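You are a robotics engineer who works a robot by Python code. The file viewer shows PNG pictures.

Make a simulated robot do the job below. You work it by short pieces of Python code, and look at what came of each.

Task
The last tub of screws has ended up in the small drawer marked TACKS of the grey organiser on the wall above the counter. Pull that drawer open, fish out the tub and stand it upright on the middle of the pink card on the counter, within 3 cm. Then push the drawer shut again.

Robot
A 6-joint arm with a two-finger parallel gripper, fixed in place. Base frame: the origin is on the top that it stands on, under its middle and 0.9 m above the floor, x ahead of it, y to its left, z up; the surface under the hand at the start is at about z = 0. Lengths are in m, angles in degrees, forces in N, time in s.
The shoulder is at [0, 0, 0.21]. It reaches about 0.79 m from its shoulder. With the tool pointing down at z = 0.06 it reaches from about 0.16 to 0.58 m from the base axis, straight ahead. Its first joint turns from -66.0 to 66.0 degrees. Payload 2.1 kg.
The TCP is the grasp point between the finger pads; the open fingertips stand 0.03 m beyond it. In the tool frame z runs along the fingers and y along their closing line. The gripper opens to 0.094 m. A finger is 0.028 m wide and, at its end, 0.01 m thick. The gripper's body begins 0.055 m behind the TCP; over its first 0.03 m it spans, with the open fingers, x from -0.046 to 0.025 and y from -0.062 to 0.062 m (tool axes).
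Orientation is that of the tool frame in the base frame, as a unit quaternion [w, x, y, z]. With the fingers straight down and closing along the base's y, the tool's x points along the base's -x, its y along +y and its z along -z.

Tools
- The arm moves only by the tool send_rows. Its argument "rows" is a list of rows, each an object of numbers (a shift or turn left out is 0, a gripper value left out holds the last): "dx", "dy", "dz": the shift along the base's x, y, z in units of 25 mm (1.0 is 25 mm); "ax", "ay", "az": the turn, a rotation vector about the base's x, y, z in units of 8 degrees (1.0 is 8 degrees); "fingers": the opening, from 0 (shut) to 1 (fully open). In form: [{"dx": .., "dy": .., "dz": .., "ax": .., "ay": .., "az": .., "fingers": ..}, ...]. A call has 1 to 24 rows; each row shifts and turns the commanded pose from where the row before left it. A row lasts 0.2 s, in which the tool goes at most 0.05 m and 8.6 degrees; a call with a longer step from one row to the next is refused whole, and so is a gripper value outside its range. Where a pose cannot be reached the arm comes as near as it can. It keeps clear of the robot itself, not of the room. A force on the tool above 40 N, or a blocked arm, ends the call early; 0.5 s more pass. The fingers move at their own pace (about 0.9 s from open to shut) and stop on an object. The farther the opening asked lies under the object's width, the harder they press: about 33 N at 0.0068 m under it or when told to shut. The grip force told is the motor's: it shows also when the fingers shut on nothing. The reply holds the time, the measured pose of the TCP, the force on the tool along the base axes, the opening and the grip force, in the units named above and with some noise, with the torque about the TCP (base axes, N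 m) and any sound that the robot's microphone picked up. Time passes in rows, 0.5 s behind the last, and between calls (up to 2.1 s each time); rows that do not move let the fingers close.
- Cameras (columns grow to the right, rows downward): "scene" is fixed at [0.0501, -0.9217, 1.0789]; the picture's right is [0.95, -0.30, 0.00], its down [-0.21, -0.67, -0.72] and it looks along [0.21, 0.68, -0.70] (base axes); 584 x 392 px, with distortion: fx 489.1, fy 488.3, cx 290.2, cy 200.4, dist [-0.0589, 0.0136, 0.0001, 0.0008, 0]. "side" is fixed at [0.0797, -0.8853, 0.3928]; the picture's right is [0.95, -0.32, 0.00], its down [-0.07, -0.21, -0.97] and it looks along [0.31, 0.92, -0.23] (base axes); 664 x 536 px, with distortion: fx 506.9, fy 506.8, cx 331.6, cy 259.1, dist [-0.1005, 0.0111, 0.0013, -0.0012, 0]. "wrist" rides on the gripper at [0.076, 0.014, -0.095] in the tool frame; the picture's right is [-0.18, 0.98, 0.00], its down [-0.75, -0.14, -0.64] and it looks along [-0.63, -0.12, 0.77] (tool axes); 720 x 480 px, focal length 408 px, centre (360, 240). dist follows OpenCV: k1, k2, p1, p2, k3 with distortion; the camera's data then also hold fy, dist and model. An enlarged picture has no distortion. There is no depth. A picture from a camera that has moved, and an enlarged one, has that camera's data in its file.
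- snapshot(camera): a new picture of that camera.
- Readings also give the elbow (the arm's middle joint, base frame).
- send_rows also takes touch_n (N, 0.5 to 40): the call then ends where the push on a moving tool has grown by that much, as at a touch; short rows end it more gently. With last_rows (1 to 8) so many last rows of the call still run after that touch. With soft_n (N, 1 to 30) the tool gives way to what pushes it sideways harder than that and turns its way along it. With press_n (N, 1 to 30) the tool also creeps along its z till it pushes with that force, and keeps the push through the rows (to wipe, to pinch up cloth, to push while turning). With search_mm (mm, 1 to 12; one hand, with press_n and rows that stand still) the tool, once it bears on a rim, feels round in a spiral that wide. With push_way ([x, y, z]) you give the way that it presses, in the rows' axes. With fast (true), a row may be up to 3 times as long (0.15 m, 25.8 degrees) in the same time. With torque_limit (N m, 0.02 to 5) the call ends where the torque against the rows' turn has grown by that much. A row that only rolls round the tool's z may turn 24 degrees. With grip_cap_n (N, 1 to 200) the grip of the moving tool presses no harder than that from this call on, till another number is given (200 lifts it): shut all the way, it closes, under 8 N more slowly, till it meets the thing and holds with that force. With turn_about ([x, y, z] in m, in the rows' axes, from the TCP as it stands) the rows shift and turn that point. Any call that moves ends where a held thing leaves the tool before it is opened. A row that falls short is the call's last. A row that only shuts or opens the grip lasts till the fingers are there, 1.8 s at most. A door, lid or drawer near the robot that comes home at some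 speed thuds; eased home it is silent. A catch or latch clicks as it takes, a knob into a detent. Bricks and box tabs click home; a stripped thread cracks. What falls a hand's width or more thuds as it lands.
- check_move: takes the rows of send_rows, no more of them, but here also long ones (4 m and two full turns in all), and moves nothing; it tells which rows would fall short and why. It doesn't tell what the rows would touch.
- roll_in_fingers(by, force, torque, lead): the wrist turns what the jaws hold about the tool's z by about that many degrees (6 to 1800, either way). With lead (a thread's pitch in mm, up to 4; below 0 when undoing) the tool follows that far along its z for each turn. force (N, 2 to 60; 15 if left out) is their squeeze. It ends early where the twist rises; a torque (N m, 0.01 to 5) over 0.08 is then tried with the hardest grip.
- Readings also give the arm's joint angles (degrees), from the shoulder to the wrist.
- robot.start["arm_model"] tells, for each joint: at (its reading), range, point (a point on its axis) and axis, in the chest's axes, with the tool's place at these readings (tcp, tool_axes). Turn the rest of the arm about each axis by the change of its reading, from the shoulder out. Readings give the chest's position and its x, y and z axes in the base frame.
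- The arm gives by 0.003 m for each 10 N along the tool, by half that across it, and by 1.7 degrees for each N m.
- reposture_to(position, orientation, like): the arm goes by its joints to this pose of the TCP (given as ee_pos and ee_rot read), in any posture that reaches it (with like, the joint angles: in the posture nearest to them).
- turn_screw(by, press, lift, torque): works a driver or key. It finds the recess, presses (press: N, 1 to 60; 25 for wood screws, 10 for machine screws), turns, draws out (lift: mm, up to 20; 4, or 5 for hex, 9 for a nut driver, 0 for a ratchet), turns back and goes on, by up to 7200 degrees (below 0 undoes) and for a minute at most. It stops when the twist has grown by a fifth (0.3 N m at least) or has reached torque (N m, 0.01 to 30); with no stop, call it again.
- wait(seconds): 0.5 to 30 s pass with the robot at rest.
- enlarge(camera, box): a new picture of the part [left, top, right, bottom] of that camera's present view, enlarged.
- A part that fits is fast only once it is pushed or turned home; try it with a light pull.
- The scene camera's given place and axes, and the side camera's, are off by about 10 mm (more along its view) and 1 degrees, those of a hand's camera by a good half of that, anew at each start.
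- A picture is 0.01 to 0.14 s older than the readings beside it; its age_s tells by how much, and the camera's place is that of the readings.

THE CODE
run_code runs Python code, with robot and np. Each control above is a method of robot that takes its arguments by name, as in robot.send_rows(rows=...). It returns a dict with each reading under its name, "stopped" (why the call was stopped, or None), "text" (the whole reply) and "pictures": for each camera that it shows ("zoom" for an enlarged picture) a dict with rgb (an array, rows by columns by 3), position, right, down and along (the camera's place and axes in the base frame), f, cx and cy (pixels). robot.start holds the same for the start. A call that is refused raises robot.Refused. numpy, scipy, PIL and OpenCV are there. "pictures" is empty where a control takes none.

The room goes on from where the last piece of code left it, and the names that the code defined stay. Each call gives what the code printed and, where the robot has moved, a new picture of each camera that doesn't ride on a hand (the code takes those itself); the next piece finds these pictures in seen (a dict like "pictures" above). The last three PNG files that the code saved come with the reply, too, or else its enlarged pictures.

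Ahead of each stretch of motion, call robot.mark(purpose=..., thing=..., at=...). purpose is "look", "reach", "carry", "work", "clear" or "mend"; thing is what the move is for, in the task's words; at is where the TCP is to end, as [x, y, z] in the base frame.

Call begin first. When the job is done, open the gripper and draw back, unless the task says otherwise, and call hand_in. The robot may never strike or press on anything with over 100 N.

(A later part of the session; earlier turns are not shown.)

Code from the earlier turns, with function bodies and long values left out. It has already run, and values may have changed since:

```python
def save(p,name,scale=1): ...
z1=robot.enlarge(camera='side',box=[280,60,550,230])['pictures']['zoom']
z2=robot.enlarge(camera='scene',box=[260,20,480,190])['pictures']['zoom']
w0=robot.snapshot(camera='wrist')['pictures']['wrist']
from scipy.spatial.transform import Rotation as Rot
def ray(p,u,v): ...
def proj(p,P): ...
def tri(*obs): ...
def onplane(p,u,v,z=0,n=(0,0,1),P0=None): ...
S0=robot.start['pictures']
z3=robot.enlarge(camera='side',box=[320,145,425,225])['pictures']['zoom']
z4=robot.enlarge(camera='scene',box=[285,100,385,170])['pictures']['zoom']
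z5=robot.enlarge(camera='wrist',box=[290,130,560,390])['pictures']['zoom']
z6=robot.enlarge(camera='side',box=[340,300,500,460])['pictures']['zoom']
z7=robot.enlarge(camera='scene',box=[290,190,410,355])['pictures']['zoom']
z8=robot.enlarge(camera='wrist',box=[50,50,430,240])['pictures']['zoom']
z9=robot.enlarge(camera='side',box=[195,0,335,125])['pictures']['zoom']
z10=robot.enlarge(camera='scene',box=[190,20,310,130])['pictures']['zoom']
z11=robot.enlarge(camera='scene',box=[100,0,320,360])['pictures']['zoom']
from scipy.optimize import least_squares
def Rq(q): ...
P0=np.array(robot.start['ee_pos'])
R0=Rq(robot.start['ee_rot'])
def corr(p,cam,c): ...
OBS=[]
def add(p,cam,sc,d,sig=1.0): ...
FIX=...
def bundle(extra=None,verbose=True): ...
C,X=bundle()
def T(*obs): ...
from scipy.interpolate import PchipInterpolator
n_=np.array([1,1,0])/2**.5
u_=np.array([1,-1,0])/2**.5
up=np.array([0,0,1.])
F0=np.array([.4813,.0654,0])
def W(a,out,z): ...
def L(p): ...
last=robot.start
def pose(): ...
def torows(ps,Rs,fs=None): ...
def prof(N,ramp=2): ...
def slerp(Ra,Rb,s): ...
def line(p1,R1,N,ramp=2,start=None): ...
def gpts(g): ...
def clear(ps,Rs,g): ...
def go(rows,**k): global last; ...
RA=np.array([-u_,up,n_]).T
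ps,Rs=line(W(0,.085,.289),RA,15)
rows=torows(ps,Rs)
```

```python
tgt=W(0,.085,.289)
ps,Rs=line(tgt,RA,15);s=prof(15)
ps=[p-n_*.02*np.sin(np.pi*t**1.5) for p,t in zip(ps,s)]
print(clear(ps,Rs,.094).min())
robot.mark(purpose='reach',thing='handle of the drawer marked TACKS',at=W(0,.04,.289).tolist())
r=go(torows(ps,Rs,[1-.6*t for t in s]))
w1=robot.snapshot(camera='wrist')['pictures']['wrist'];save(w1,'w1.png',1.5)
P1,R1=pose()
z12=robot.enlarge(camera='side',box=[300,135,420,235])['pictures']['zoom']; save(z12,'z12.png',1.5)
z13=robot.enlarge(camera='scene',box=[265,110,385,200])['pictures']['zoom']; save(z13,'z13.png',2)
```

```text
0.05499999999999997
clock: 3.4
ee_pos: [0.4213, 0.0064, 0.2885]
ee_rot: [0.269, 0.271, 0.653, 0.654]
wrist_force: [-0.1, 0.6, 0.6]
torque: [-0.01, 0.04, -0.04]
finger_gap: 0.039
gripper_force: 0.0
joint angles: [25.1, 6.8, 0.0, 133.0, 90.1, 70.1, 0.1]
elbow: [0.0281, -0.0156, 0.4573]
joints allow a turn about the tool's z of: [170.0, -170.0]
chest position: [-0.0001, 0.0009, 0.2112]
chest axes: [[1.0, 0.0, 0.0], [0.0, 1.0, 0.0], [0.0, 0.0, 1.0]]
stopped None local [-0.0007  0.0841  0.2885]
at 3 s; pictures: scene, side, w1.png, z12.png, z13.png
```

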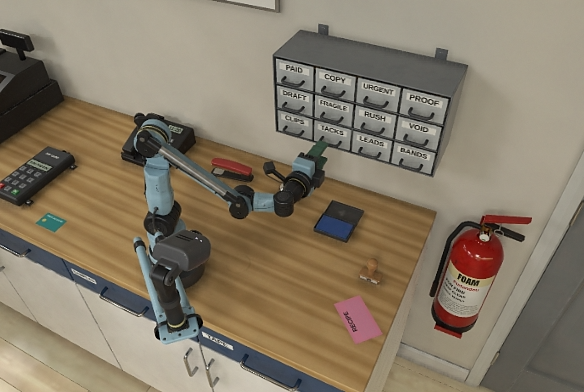

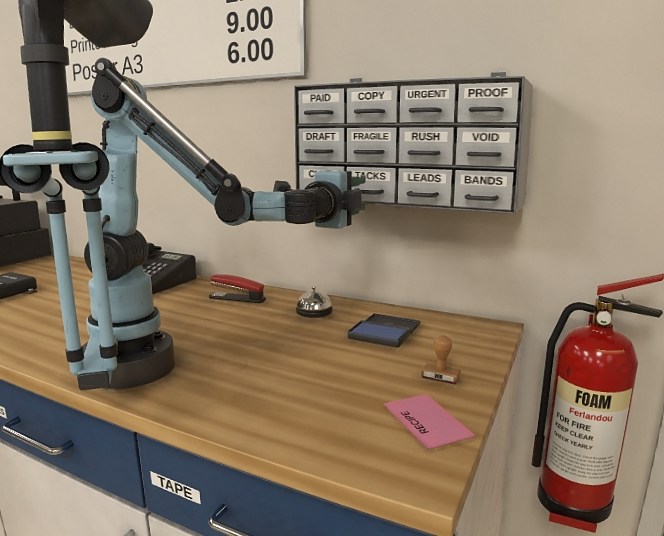

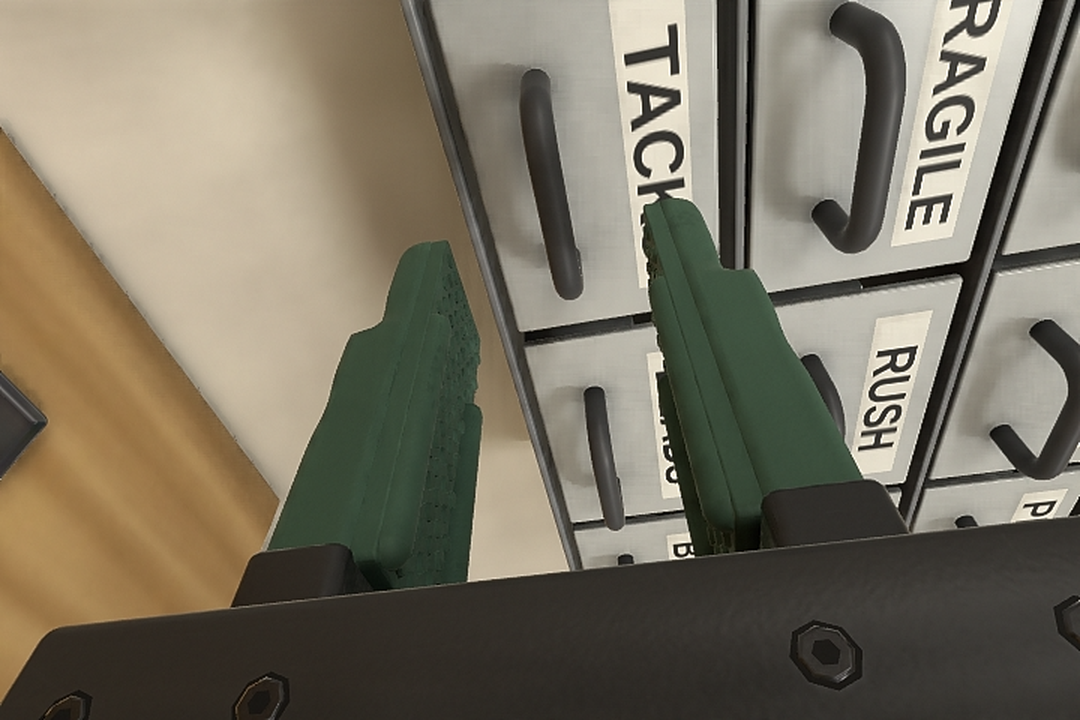

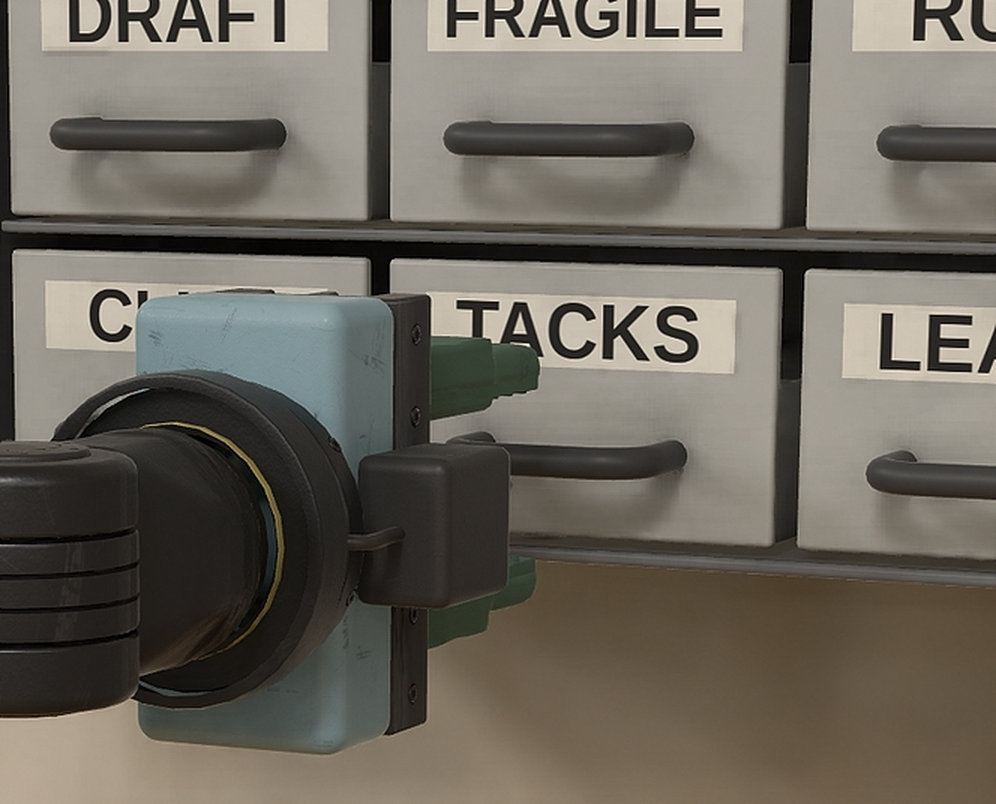

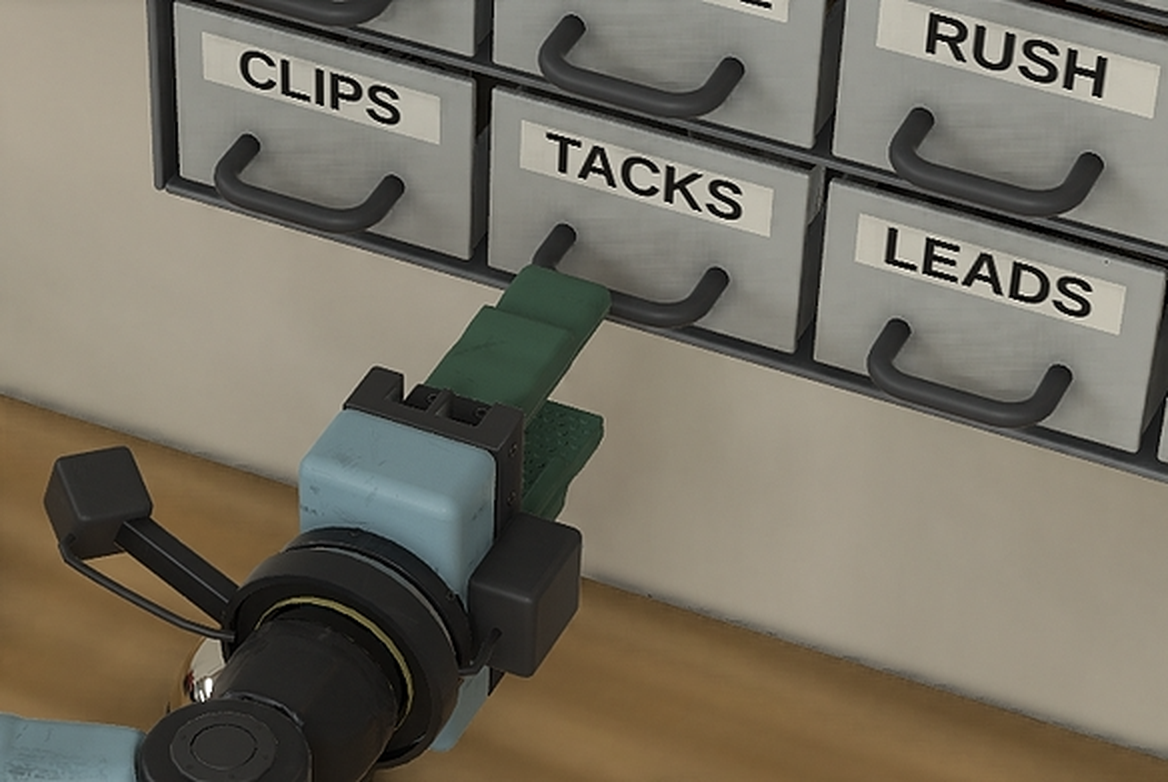

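```python
add(w1,'wrist',1.5,dict(tBR=(639,289),lBL=(646,353),postL=(536,81),fpL=(846,20),fpR=(826,213),frBR=(891,247),frTR=(956,237)),1.5)
add(z3,'side',1.5,dict(postL=(360,452),fpR=(594,89)),3)
add(z4,'scene',1.5,dict(postL=(336,309),fpL=(345,108),fpR=(498,149),frBR=(550,105),frTR=(553,58)),2)
add(z5,'wrist',1.5,dict(postL=(514,367),fpL=(547,570),fpR=(428,664)),2)
add(z12,'side',1.5,dict(frBR=(742,51),g1=(540,368),g2=(536,579)),2)
add(z13,'scene',2,dict(g3=(569,277),g4=(603,417)),2)
add(w1,'wrist',1.5,dict(g5=(447,241),g6=(646,206)),2)
FIX.update({k:P1+R1@np.array(v) for k,v in dict(g1=(-.0125,.0242,.03),g2=(-.0125,-.0242,.03),g3=(0,.028,.0295),g4=(-.0125,-.0195,.03),g5=(.0125,-.0195,.03),g6=(.0125,.0195,.03)).items()})
OBS[:]=[o for o in OBS if o[0] not in('f5','f7')]
C,X=bundle()
for k in['tBL','tBR','lBL','cBR','postL','fpL','fpR']:print(k,L(X[k]))
for v in[(541,130),(552,190),(563,250)]: print(L(onplane(corr(w1,'wrist',C),v[0]/1.5,v[1]/1.5,n=n_,P0=W(0,.025,0))))
```

```text
scene [ 0.0028 -0.0077 -0.0086] [ 0.3757 -0.1386  1.2071]
side [-0.0001  0.0004  0.0032] [-0.3306 -0.2919  0.0705]
wrist [-0.0034 -0.0022  0.0136] [ 0.21   -0.0139  0.6043]
f1 [0.2859 0.0237 0.4372] [('side', [-1.1, -0.1])]
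f2 [0.2859 0.1267 0.4372] [('side', [-0.1, -0.3])]
f3 [0.2859 0.0157 0.4377] [('scene', [1.2, -1.9])]
f4 [0.2734 0.0247 0.4372] [('wrist', [8.6, 7.3])]
f5 [0.2984 0.0247 0.4372] []
f6 [0.2734 0.1187 0.4372] [('wrist', [-0.7, 3.6])]
f7 [0.2984 0.1187 0.4372] []
g1 [0.4514 0.0188 0.3127] [('side', [-1.2, 2.9])]
g2 [0.4513 0.0189 0.2643] [('side', [-0.6, -3.5])]
g3 [0.4422 0.0272 0.3165] [('scene', [0.8, 0.6])]
g4 [0.4513 0.0189 0.269 ] [('scene', [0.2, -2.6])]
g5 [0.4336 0.0365 0.269 ] [('wrist', [3.9, -0.8])]
g6 [0.4337 0.0364 0.308 ] [('wrist', [-3.2, -0.3])]
cBR [0.4315 0.1145 0.3095] [('side', [0.2, -0.2]), ('scene', [-0.0, 0.6]), ('wrist', [0.2, -0.2])]
cTR [0.4315 0.1144 0.3273] [('side', [-0.3, 0.3]), ('scene', [-0.3, 0.6]), ('wrist', [-0.0, 0.6])]
fpL [0.4637 0.0832 0.3664] [('wrist', [-0.1, -0.9]), ('scene', [1.1, 0.3]), ('wrist', [-1.1, 0.4])]
fpR [0.4999 0.0461 0.3665] [('wrist', [0.3, -0.8]), ('side', [1.7, -0.3]), ('scene', [0.3, 0.5]), ('wrist', [-0.5, -0.6])]
frBR [0.5107 0.0347 0.3872] [('wrist', [0.5, -0.5]), ('scene', [-0.3, 0.7]), ('side', [0.9, 0.3])]
frTR [0.51   0.0339 0.4053] [('wrist', [-0.2, 0.3]), ('scene', [-0.4, -0.5])]
kA [ 0.3738 -0.2534  0.0012] [('side', [0.0, 0.3]), ('scene', [0.3, -0.4]), ('wrist', [-0.1, -0.2])]
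kB [ 0.4497 -0.2497  0.0018] [('side', [-0.4, -0.1]), ('scene', [0.3, 0.4]), ('wrist', [0.2, 0.0])]
kC [ 0.457  -0.3756  0.0009] [('side', [-0.1, -0.2]), ('scene', [0.2, 0.2]), ('wrist', [0.0, -0.1])]
kD [ 0.3809 -0.3798  0.001 ] [('side', [0.6, 0.1]), ('scene', [-0.7, -0.2]), ('wrist', [-0.0, -0.0])]
lBL [0.5305 0.0153 0.3093] [('side', [0.4, -0.3]), ('scene', [-0.5, -0.1]), ('wrist', [0.4, -0.3]), ('wrist', [0.2, 0.4])]
lTL [0.5303 0.0151 0.3273] [('side', [0.5, -0.0]), ('scene', [-0.5, -0.6]), ('wrist', [-0.2, -0.3])]
oBL [0.3594 0.1848 0.2611] [('side', [-0.3, -0.1]), ('scene', [0.2, 1.3])]
oBR [ 0.6841 -0.1341  0.2609] [('side', [-0.7, 0.2]), ('scene', [1.2, -1.2])]
oTL [0.3591 0.1844 0.5014] [('side', [1.4, -0.1]), ('scene', [-1.8, -1.3])]
oTR [ 0.6844 -0.1334  0.5017] [('side', [-1.6, -0.2]), ('scene', [2.9, 3.3])]
oTRb [ 0.7979 -0.022   0.5017] [('side', [0.4, 0.0]), ('scene', [-0.6, -0.2])]
pBL [0.3725 0.174  0.4655] [('side', [-0.1, 0.0]), ('scene', [0.1, -0.0])]
pBR [0.4307 0.1108 0.4651] [('side', [0.5, -0.0]), ('scene', [-0.4, 0.0])]
pTL [0.3726 0.1747 0.4836] [('side', [-0.1, 0.0]), ('scene', [0.1, -0.0])]
pTR [0.4317 0.1137 0.4831] [('side', [-0.0, 0.4]), ('scene', [-0.2, -0.4])]
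postL [0.4625 0.0834 0.2891] [('wrist', [-0.4, 0.2]), ('side', [0.0, -0.7]), ('scene', [-0.3, -0.8]), ('wrist', [-0.3, 0.0])]
tBL [0.4513 0.0944 0.3095] [('side', [-0.0, -0.1]), ('scene', [-0.0, 1.3]), ('wrist', [0.3, 0.2])]
tBR [0.5105 0.0349 0.3093] [('side', [0.1, 0.1]), ('scene', [-0.3, 0.3]), ('wrist', [-0.5, 0.7]), ('wrist', [-0.1, -0.6])]
tTL [0.4514 0.0947 0.3273] [('side', [-0.3, 0.5]), ('scene', [-0.5, 0.1]), ('wrist', [-0.0, 0.7])]
tTR [0.5102 0.0345 0.3274] [('side', [0.0, 0.1]), ('scene', [-0.0, -0.0])]
tBL [-0.0418  0.0007  0.3095]
tBR [0.0422 0.001  0.3093]
lBL [0.0702 0.0007 0.3093]
cBR [-0.07    0.0005  0.3095]
postL [-0.026   0.0005  0.2891]
fpL [-0.025  -0.0001  0.3664]
fpR [0.0268 0.0006 0.3665]
[-0.0218  0.025   0.2896]
[-0.0069  0.025   0.2895]
[0.0101 0.025  0.2892]
at 3 s; pictures: none, as the robot has not moved
```

```python
ps,Rs=line(W(0,.0405,.289),RA,5)
r=go(torows(ps,Rs,[None,None,None,None,.35,.3])+[{'fingers':0}]+[{}]*2)
w2=robot.snapshot(camera='wrist')['pictures']['wrist'];save(w2,'w2.png')
```

```text
clock: 5.9
ee_pos: [0.4519, 0.0352, 0.2884]
ee_rot: [0.275, 0.272, 0.651, 0.653]
wrist_force: [0.8, -1.4, 0.9]
mean force: [0.64, -0.27, 1.3]
torque: [0.09, 0.04, -0.02]
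finger_gap: 0.007
gripper_force: 33.2
joint angles: [18.0, 10.3, 0.0, 132.3, 90.2, 62.6, -0.3]
elbow: [0.0416, -0.015, 0.4577]
joints allow a turn about the tool's z of: [170.0, -170.0]
chest position: [-0.0001, 0.0009, 0.2112]
chest axes: [[1.0, 0.0, 0.0], [0.0, 1.0, 0.0], [0.0, 0.0, 1.0]]
stopped None local [0.0006 0.0421 0.2884]
at 6 s; pictures: scene, side, w2.png
```

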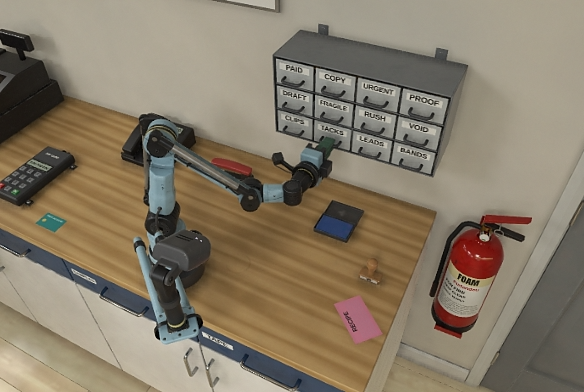

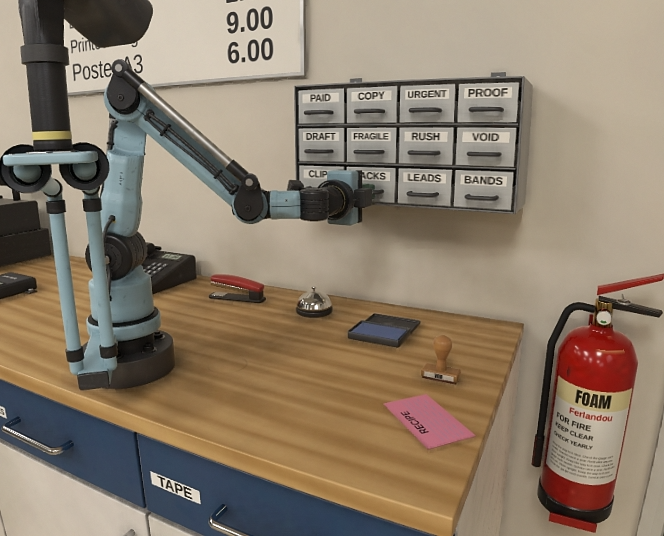

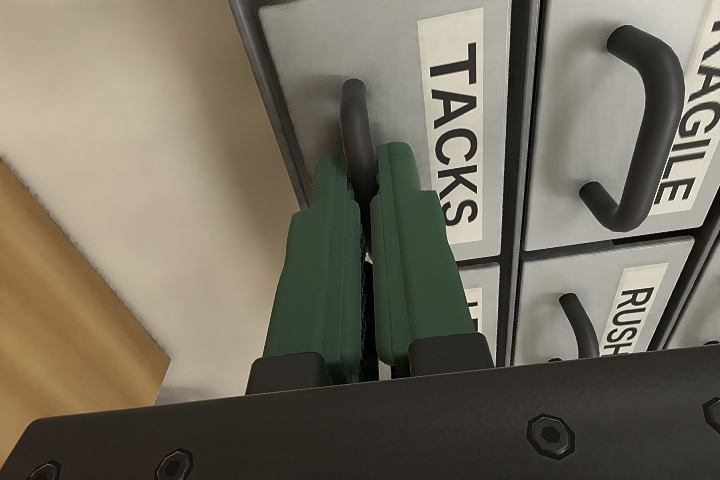

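```python
Pg,Rg=pose()
robot.mark(purpose='work',thing='pull the drawer marked TACKS open',at=(Pg-.10*n_).tolist())
ps,Rs=line(Pg-.10*n_,Rg,20,ramp=1)
r=go(torows(ps,Rs),touch_n=12)
w3=robot.snapshot(camera='wrist')['pictures']['wrist'];save(w3,'w3.png')
z14=robot.enlarge(camera='side',box=[300,135,420,235])['pictures']['zoom']; save(z14,'z14.png',1.5)
z15=robot.enlarge(camera='scene',box=[280,110,380,180])['pictures']['zoom']; save(z15,'z15.png',2)
```

```text
clock: 10.4
ee_pos: [0.3837, -0.034, 0.2889]
ee_rot: [0.274, 0.272, 0.652, 0.652]
wrist_force: [1.2, -0.6, -5.3]
torque: [0.07, 0.13, -0.01]
finger_gap: 0.007
gripper_force: 33.2
joint angles: [35.4, 3.6, 0.0, 133.2, 90.0, 80.0, -0.1]
elbow: [0.0104, -0.0069, 0.4594]
joints allow a turn about the tool's z of: [170.0, -170.0]
chest position: [-0.0001, 0.0009, 0.2112]
chest axes: [[1.0, 0.0, -0.0001], [0.0, 1.0, 0.0], [0.0001, 0.0, 1.0]]
stopped None local [0.0013 0.1393 0.2889]
at 10 s; pictures: scene, side, w3.png, z14.png, z15.png
```

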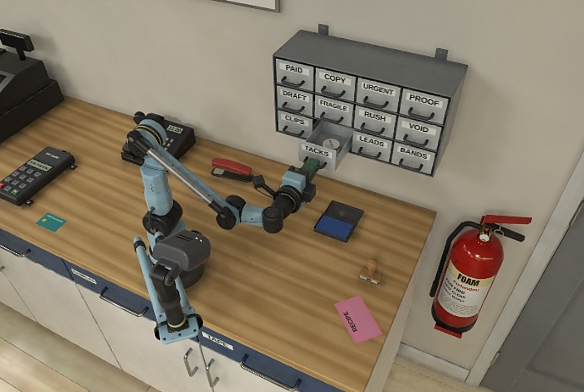

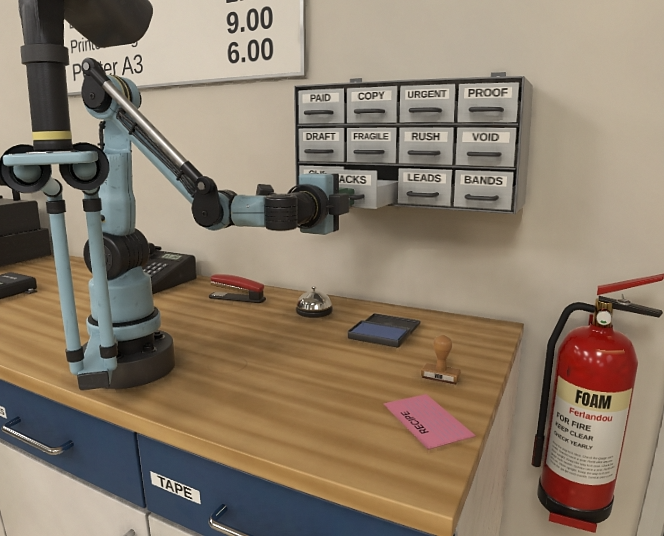

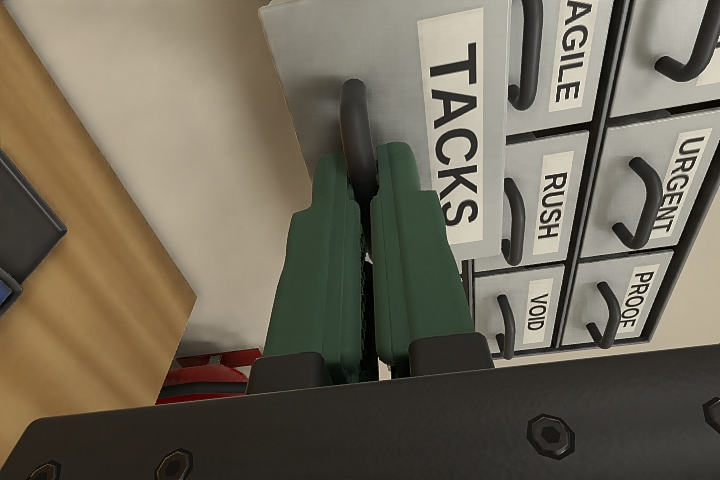

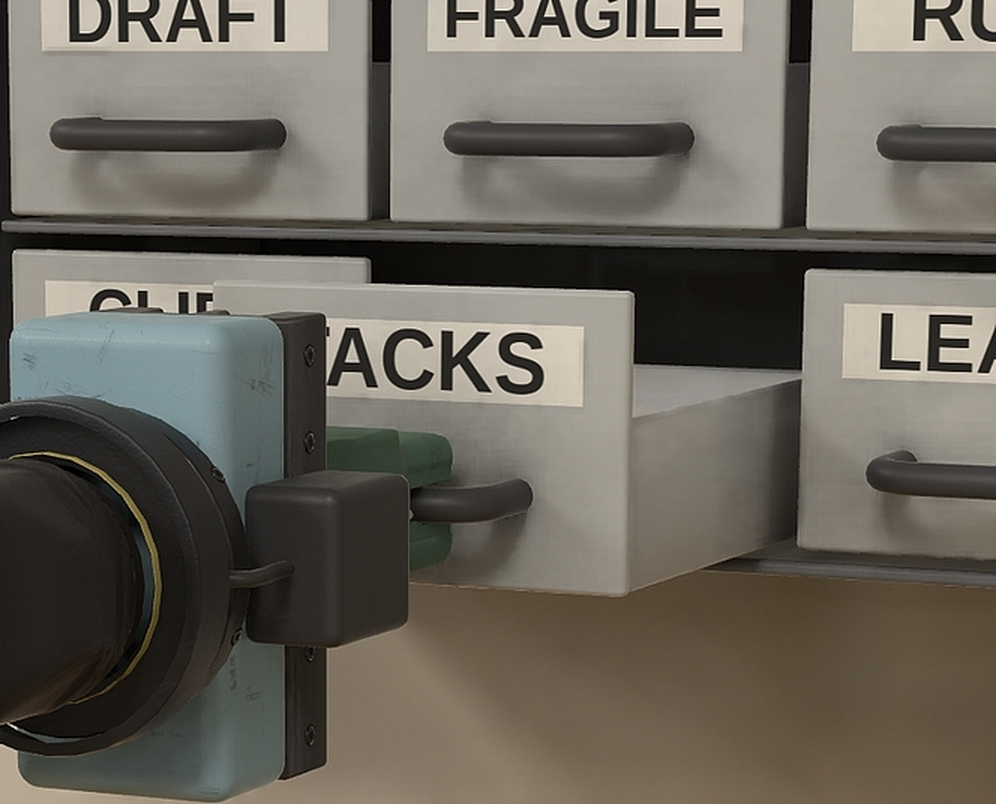

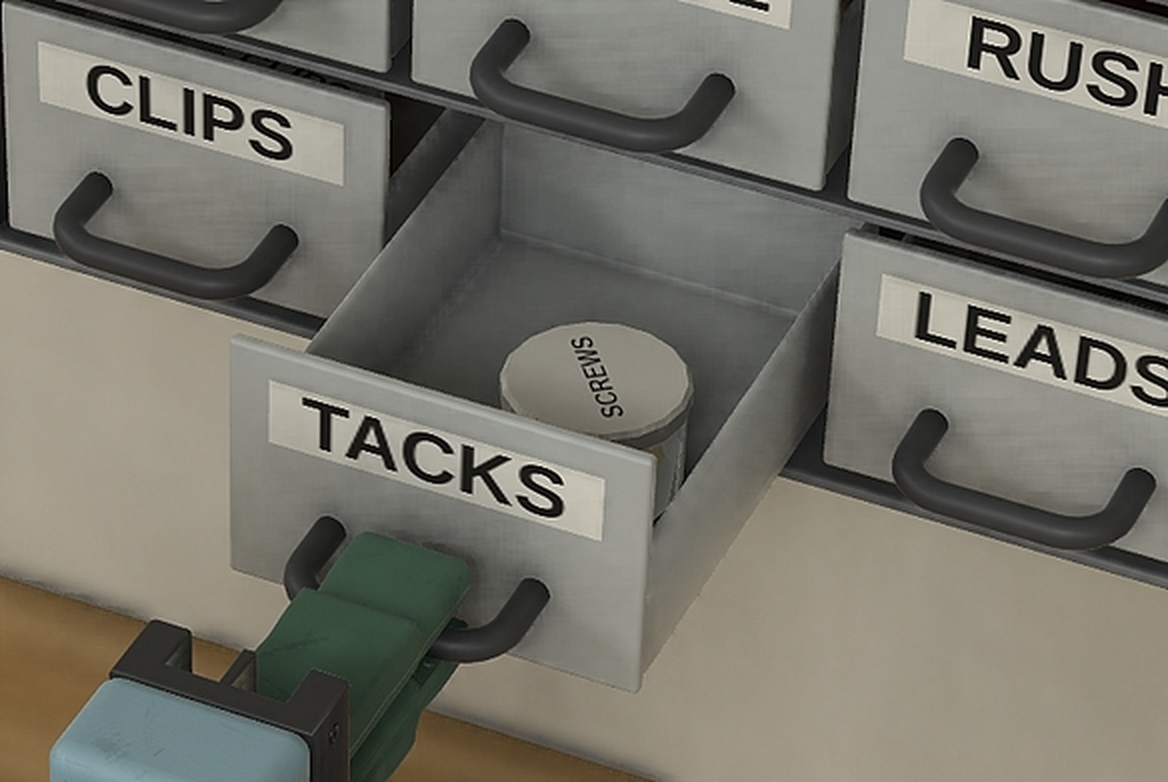

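```python
q=corr(z15,'scene',C)
def LP(q,u,v,z,sc): return L(onplane(q,(u+.5)/sc-.5,(v+.5)/sc-.5,z))
print('front top',LP(q,232,338,.3355,2),LP(q,653,458,.3355,2))
print('front bot',LP(q,231,568,.2665,2),LP(q,637,692,.2665,2))
print('back floor',LP(q,501,236,.269,2),LP(q,795,312,.269,2))
qs=corr(z14,'side',C)
print('wall top',[L(onplane(qs,u/1.5,v/1.5,n=u_,P0=W(.052,0,0))) for u,v in[(636,418),(800,381)]])
print('wall tops',LP(q,310,350,.306,2),LP(q,484,120,.306,2),LP(q,657,525,.306,2),LP(q,838,262,.306,2))
for z in(.295,.3,.305,.31):
    pts=np.array([LP(q,u,v,z,2)[:2] for u,v in[(500,378),(510,351),(540,331),(580,322),(622,324),(660,340),(685,364),(694,390),(682,416),(650,434),(615,439)]])
    s=least_squares(lambda x:np.linalg.norm(pts-x[:2],axis=1)-x[2],[0,.05,.02]);print(z,s.x)
```

```text
front top [-0.0517  0.099   0.3355] [0.0527 0.0982 0.3355]
front bot [-0.0528  0.0982  0.2665] [0.0523 0.0981 0.2665]
back floor [-0.0482 -0.049   0.269 ] [ 0.0315 -0.0512  0.269 ]
wall top [array([0.052 , 0.0923, 0.3065]), array([ 0.052 , -0.0207,  0.3063])]
wall tops [-0.0504  0.0599  0.306 ] [-0.0521 -0.0448  0.306 ] [0.0498 0.0853 0.306 ] [ 0.0497 -0.027   0.306 ]
0.295 [0.0104 0.0282 0.0234]
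0.3 [0.0128 0.0343 0.0232]
0.305 [0.0153 0.0404 0.0231]
0.31 [0.0177 0.0465 0.0229]
at 10 s; pictures: none, as the robot has not moved
```

```python
p,R=pose()
tgt=p-.025*n_-.0006*up
robot.mark(purpose='work',thing='pull the drawer marked TACKS open',at=tgt.tolist())
ps,Rs=line(tgt,R,7,ramp=1)
r=go(torows(ps,Rs)+[{},{}],touch_n=7)
z16=robot.enlarge(camera='side',box=[300,135,420,235])['pictures']['zoom']; save(z16,'z16.png',1.5)
z17=robot.enlarge(camera='scene',box=[275,115,375,185])['pictures']['zoom']; save(z17,'z17.png',2)
```

```text
clock: 12.4
ee_pos: [0.3651, -0.0522, 0.287]
ee_rot: [0.274, 0.272, 0.652, 0.652]
wrist_force: [0.0, 0.6, -0.4]
mean force: [-0.76, 1.22, 0.05]
torque: [0.0, 0.17, 0.03]
finger_gap: 0.007
gripper_force: 32.8
joint angles: [40.1, 2.9, 0.0, 133.2, 90.0, 84.7, -0.1]
elbow: [0.0091, -0.0089, 0.461]
joints allow a turn about the tool's z of: [170.0, -170.0]
chest position: [-0.0001, 0.0009, 0.2112]
chest axes: [[1.0, 0.0, 0.0], [0.0, 1.0, 0.0], [0.0, 0.0, 1.0]]
stopped None local [0.001  0.1653 0.287 ]
at 12 s; pictures: scene, side, z16.png, z17.png
```

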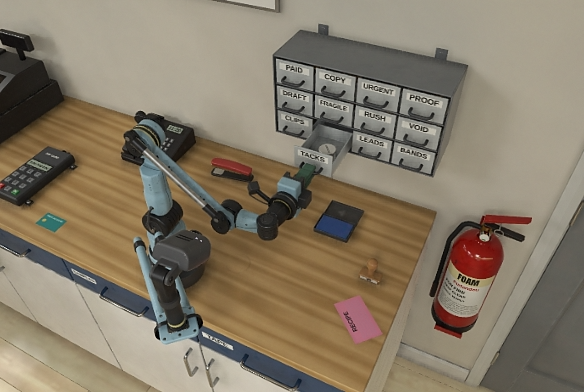

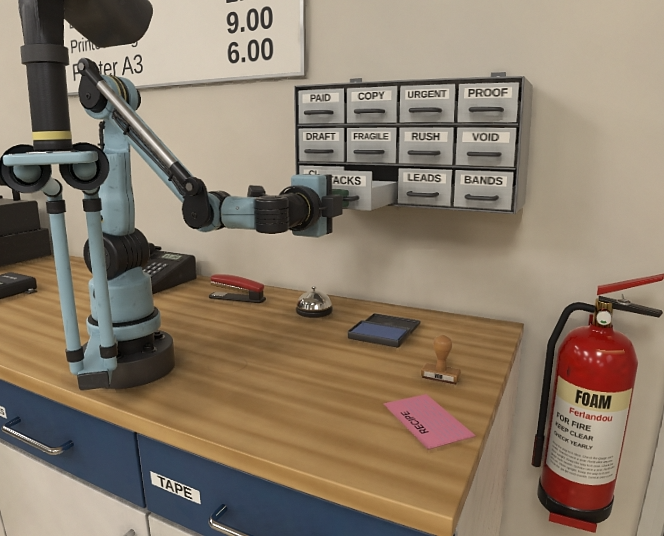

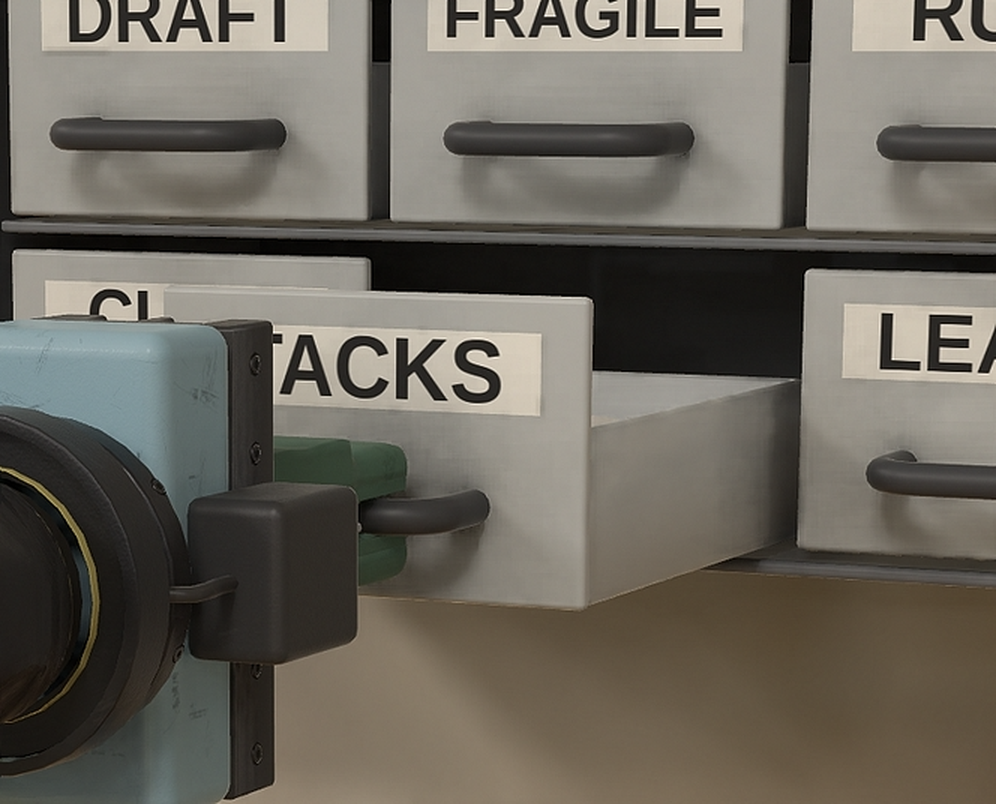

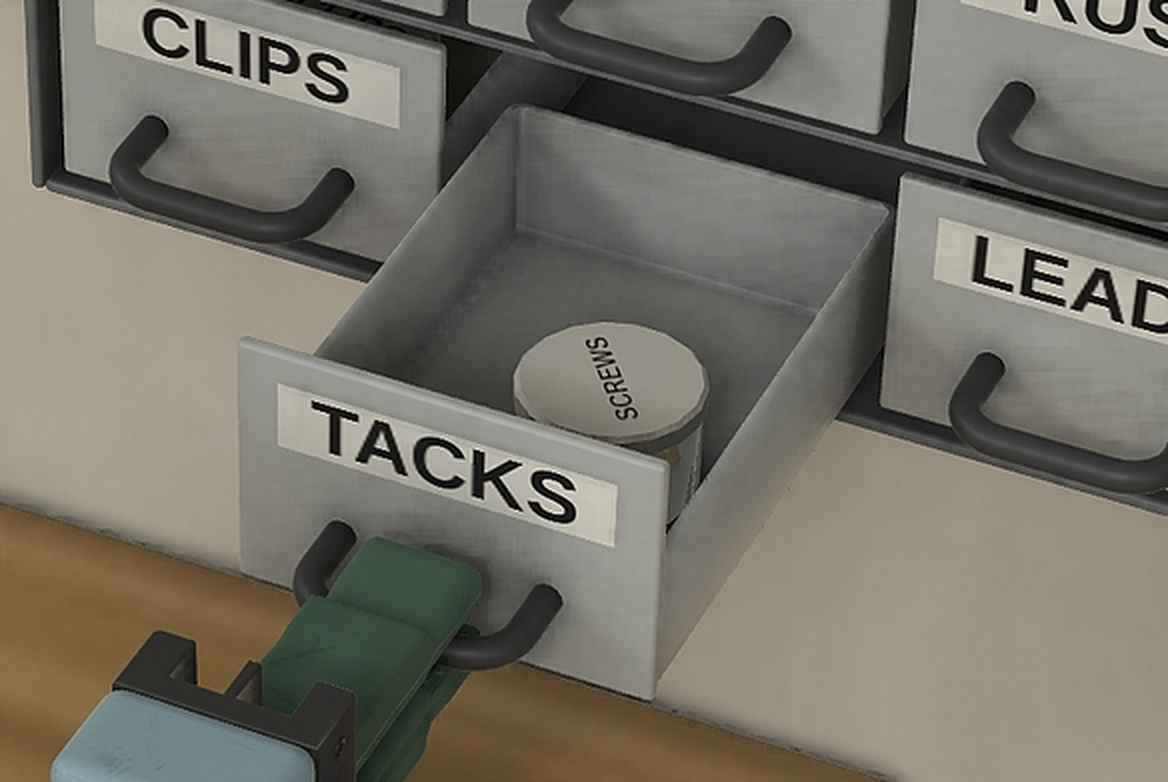

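```python
robot.mark(purpose='clear',thing='handle of the drawer marked TACKS',at=W(0,.2,.29).tolist())
r=go([{'fingers':.35}])
z18=robot.enlarge(camera='side',box=[345,160,415,215])['pictures']['zoom']; save(z18,'z18.png',1.5)
w4=robot.snapshot(camera='wrist')['pictures']['wrist'];save(w4,'w4.png')
q=corr(z17,'scene',C);qs=corr(z16,'side',C)
print('front top',LP(q,240,342,.3355,2),LP(q,668,463,.3355,2),'back top',LP(q,513,104,.306,2),LP(q,890,207,.306,2))
for z in(.298,.3,.302,.304,.306):
    pts=np.array([LP(q,u,v,z,2)[:2] for u,v in[(513,378),(524,351),(553,330),(594,321),(637,324),(675,340),(701,364),(709,391),(697,418),(665,437),(626,444)]])
    s=least_squares(lambda x:np.linalg.norm(pts-x[:2],axis=1)-x[2],[0,.05,.02]).x
    e=np.array([proj(qs,W(s[0]+s[2]*np.cos(t),s[1]+s[2]*np.sin(t),z))*1.5 for t in np.linspace(0,6.28,60)])
    print(z,s,e[e[:,1].argmin()],e[e[:,0].argmax()])
```

```text
clock: 13.4
ee_pos: [0.3651, -0.0522, 0.287]
ee_rot: [0.274, 0.272, 0.652, 0.652]
wrist_force: [-0.7, -1.0, 0.1]
mean force: [-0.1, 0.3, -0.3]
torque: [0.01, -0.02, 0.0]
finger_gap: 0.0331
gripper_force: 0.0
joint angles: [40.1, 2.9, 0.0, 133.2, 90.0, 84.7, -0.1]
elbow: [0.0091, -0.0089, 0.461]
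joints allow a turn about the tool's z of: [170.0, -170.0]
chest position: [-0.0001, 0.0009, 0.2112]
chest axes: [[1.0, 0.0, 0.0], [0.0, 1.0, 0.0], [0.0, 0.0, 1.0]]
stopped None local [0.001  0.1653 0.287 ]
front top [-0.0515  0.124   0.3355] [0.053  0.1223 0.3355] back top [-0.051  -0.0259  0.306 ] [ 0.049  -0.0259  0.306 ]
0.298 [0.0118 0.0567 0.0235] [527.2943 425.2989] [630.8302 435.6387]
0.3 [0.0127 0.0591 0.0234] [527.2752 418.1009] [630.8675 428.2519]
0.302 [0.0137 0.0615 0.0233] [527.256  410.8586] [630.905  420.8195]
0.304 [0.0147 0.0639 0.0233] [527.2367 403.5716] [630.9428 413.341 ]
0.306 [0.0156 0.0663 0.0232] [527.2173 396.2395] [630.9808 405.816 ]
at 13 s; pictures: scene, side, z18.png, w4.png
```

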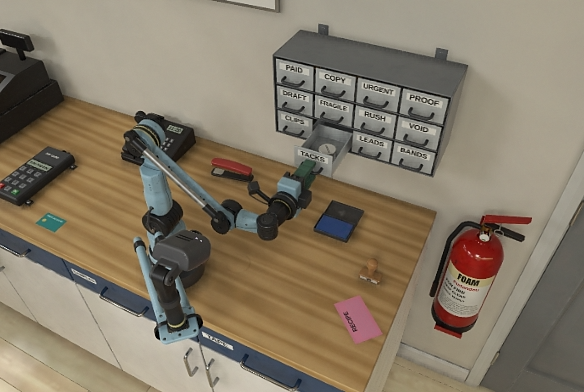

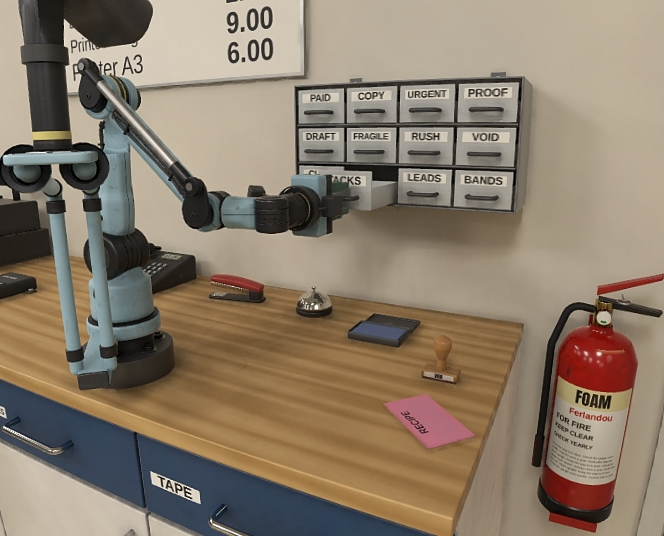

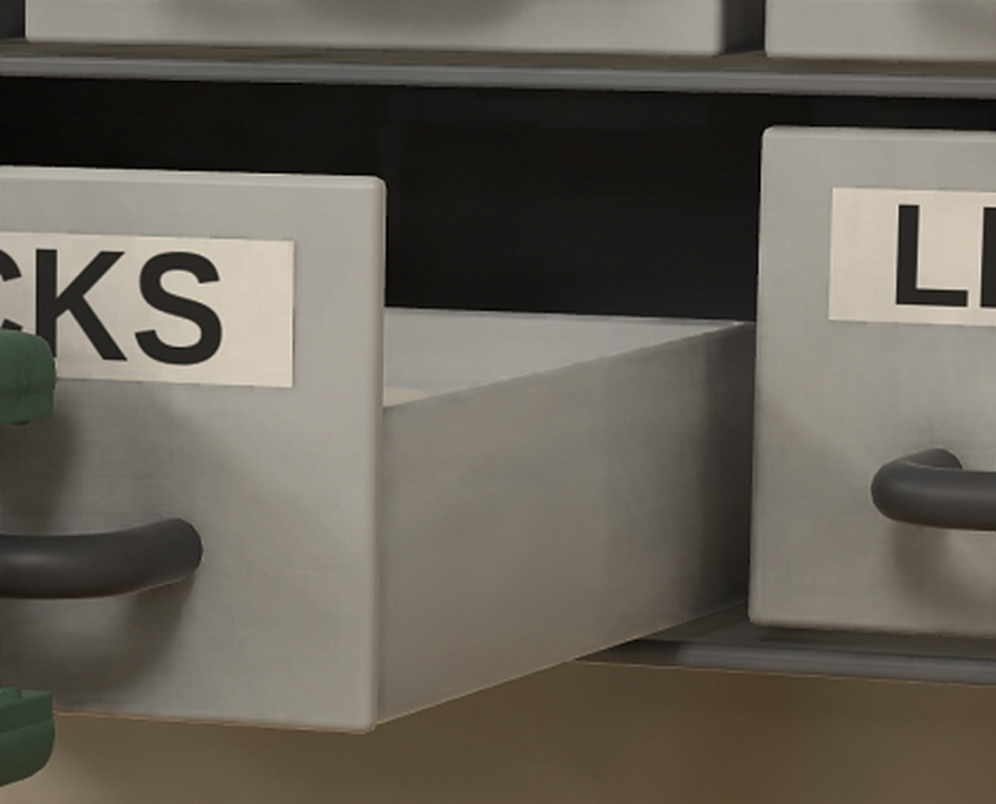

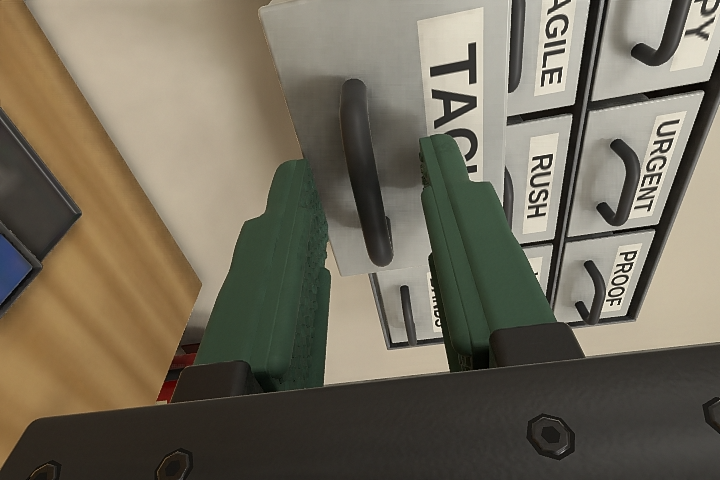

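```python
th=np.radians(20)
zt=-up*np.cos(th)+n_*np.sin(th);yt=-u_;RB=np.array([np.cross(yt,zt),yt,zt]).T
def dense(g):
    P=[]
    def box(x0,x1,y0,y1,z0,z1):
        for x in np.linspace(x0,x1,5):
            for y in np.linspace(y0,y1,5 if abs(y1-y0)>.03 else 2):
                for z in np.linspace(z0,z1,6):P.append((x,y,z))
    for s in(-1,1):
        box(-.014,.014,s*g/2,s*(g/2+.01),.003,.03);box(-.014,.014,s*g/2,s*(g/2+.017),-.055,.003)
    box(-.046,.025,-.062,.062,-.11,-.055);box(.06,.105,-.005,.035,-.13,-.088);box(-.036,.036,-.036,.036,-.235,-.11)
    return np.array(P)
def Lm(P): d=P-F0; return np.c_[d@u_,-d@n_,d[:,2]]
def bdist(Q,lo,hi): return np.linalg.norm(np.maximum(0,np.maximum(np.array(lo)-Q,Q-np.array(hi))),axis=1).min()
def clr(p,R,g,o=.124,extra=None):
    P=dense(g) if extra is None else extra
    Q=Lm(p+P@R.T)
    return np.array([bdist(Q,(-.053,o-.005,.266),(.053,o,.336)),bdist(Q,(-.031,o,.284),(.031,o+.03,.294)),min(bdist(Q,(-.15,0,z-.005),(.26,.03,z+.005)) for z in(.3665,.444)),bdist(Q,(-.172,-.16,.26),(.286,0,.503))])
def spline(ts,pts,N,ramp=2):
    s=prof(N,ramp);return list(PchipInterpolator(ts,np.array(pts))(s)),s
tipG=W(.0105,.059,.2905);PG=tipG-.03*zt;PRE=PG-.035*zt
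p,R=pose()
loc,s=spline([0,.15,.4,.65,.85,1],[L(p),(.001,.2,.293),(.003,.195,.36),(.008,.135,.395),(.0105,.092,.38),L(PRE)],20,ramp=1)
ps=[W(*l) for l in loc]
rs=np.clip((s-.12)/(.9-.12),0,1)
Rs=[slerp(R,RB,t) for t in rs];fs=[None]*6+[.58]*15
for a,b,f in zip(ps,Rs,fs):print(L(a),clr(a,b,.094*(f or .35)))
rows=torows(ps,Rs,fs)
print(max(np.linalg.norm([r['ax'],r['ay'],r['az']])*8 for r in rows),clr(PG,RB,.055))
print(robot.check_move(rows=rows)['text'])
```

```text
[0.001  0.1653 0.287 ] [0.0112 0.0094 0.1157 0.1352]
[0.001  0.174  0.2872] [0.0198 0.0097 0.1235 0.1438]
[0.001  0.1898 0.2889] [0.0357 0.0127 0.1377 0.1597]
[0.001  0.1992 0.2918] [0.0448 0.0176 0.1454 0.1688]
[0.0011 0.1999 0.2973] [0.0431 0.0166 0.1425 0.1671]
[0.0013 0.1993 0.3104] [0.0405 0.0159 0.1373 0.1645]
[0.0018 0.1983 0.3278] [0.0403 0.0178 0.1301 0.1601]
[0.0023 0.1969 0.3453] [0.0456 0.0229 0.1271 0.1571]
[0.0029 0.1952 0.359 ] [0.0454 0.0321 0.125  0.1543]
[0.0037 0.1899 0.369 ] [0.0409 0.037  0.12   0.1485]
[0.0048 0.178  0.3789] [0.0327 0.04   0.1094 0.1368]
[0.006  0.1626 0.3875] [0.0241 0.0454 0.0961 0.122 ]
[0.0072 0.1467 0.3932] [0.0203 0.052  0.0823 0.1074]
[0.0081 0.1332 0.395 ] [0.0159 0.0553 0.0701 0.0957]
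[0.009  0.1202 0.3931] [0.0134 0.0555 0.0577 0.085 ]
[0.0098 0.1074 0.3891] [0.0152 0.0562 0.0456 0.0749]
[0.0104 0.0967 0.3837] [0.0217 0.0581 0.0375 0.0675]
[0.0105 0.0901 0.3777] [0.0266 0.0585 0.0346 0.0644]
[0.0105 0.0852 0.369 ] [0.0291 0.0553 0.0309 0.0607]
[0.0105 0.0819 0.3577] [0.0283 0.0498 0.0308 0.0575]
[0.0105 0.0812 0.3516] [0.0269 0.0469 0.0321 0.0568]
7.378615794405612 [0.0269 0.0459 0.0208 0.0448]
every row is in reach
at 13 s; pictures: scene, side
```

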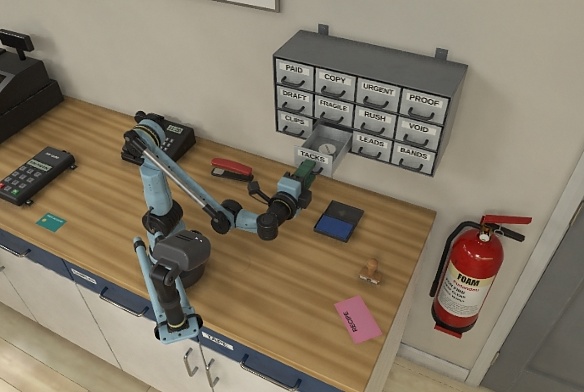

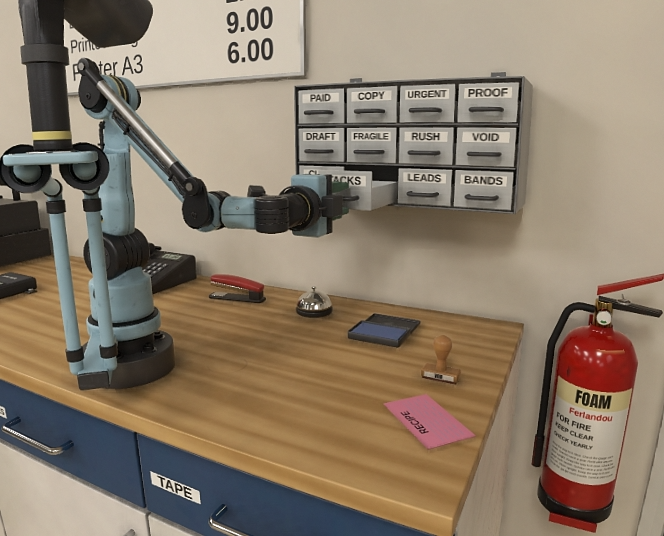

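```python
PRE=PG-.028*zt
loc,s=spline([0,.15,.4,.65,.85,1],[L(p),(.001,.202,.293),(.003,.197,.365),(.008,.137,.405),(.0105,.094,.385),L(PRE)],20,ramp=1)
ps=[W(*l) for l in loc]
print(np.min([clr(a,b,.094*(f or .35)) for a,b,f in list(zip(ps,Rs,fs))[2:]],axis=0))
robot.mark(purpose='reach',thing='tub of screws',at=PG.tolist())
r=go(torows(ps,Rs,fs))
P5,R5=pose();print(np.degrees(Rot.from_matrix(R5@RB.T).as_rotvec()))
w5=robot.snapshot(camera='wrist')['pictures']['wrist'];save(w5,'w5.png',1.5)
z19=robot.enlarge(camera='side',box=[325,145,415,215])['pictures']['zoom']; save(z19,'z19.png',1.5)
z20=robot.enlarge(camera='scene',box=[275,105,375,175])['pictures']['zoom']; save(z20,'z20.png',2)
```

```text
[0.0211 0.0134 0.0308 0.0544]
clock: 17.8
ee_pos: [0.433, 0.0009, 0.3456]
ee_rot: [0.158, -0.376, 0.911, 0.064]
wrist_force: [-0.3, -0.8, 0.0]
torque: [0.0, 0.01, -0.02]
finger_gap: 0.0543
gripper_force: 0.0
joint angles: [6.5, 11.7, 0.0, 72.3, 15.4, 77.9, -53.0]
elbow: [0.0523, -0.0067, 0.4552]
joints allow a turn about the tool's z of: [220.0, -110.0]
chest position: [-0.0001, 0.0009, 0.2112]
chest axes: [[1.0, 0.0, 0.0], [0.0, 1.0, 0.0], [0.0, 0.0, 1.0]]
stopped None local [0.0115 0.0798 0.3456]
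[-0.3534  0.1753 -0.1671]
at 18 s; pictures: scene, side, w5.png, z19.png, z20.png
```

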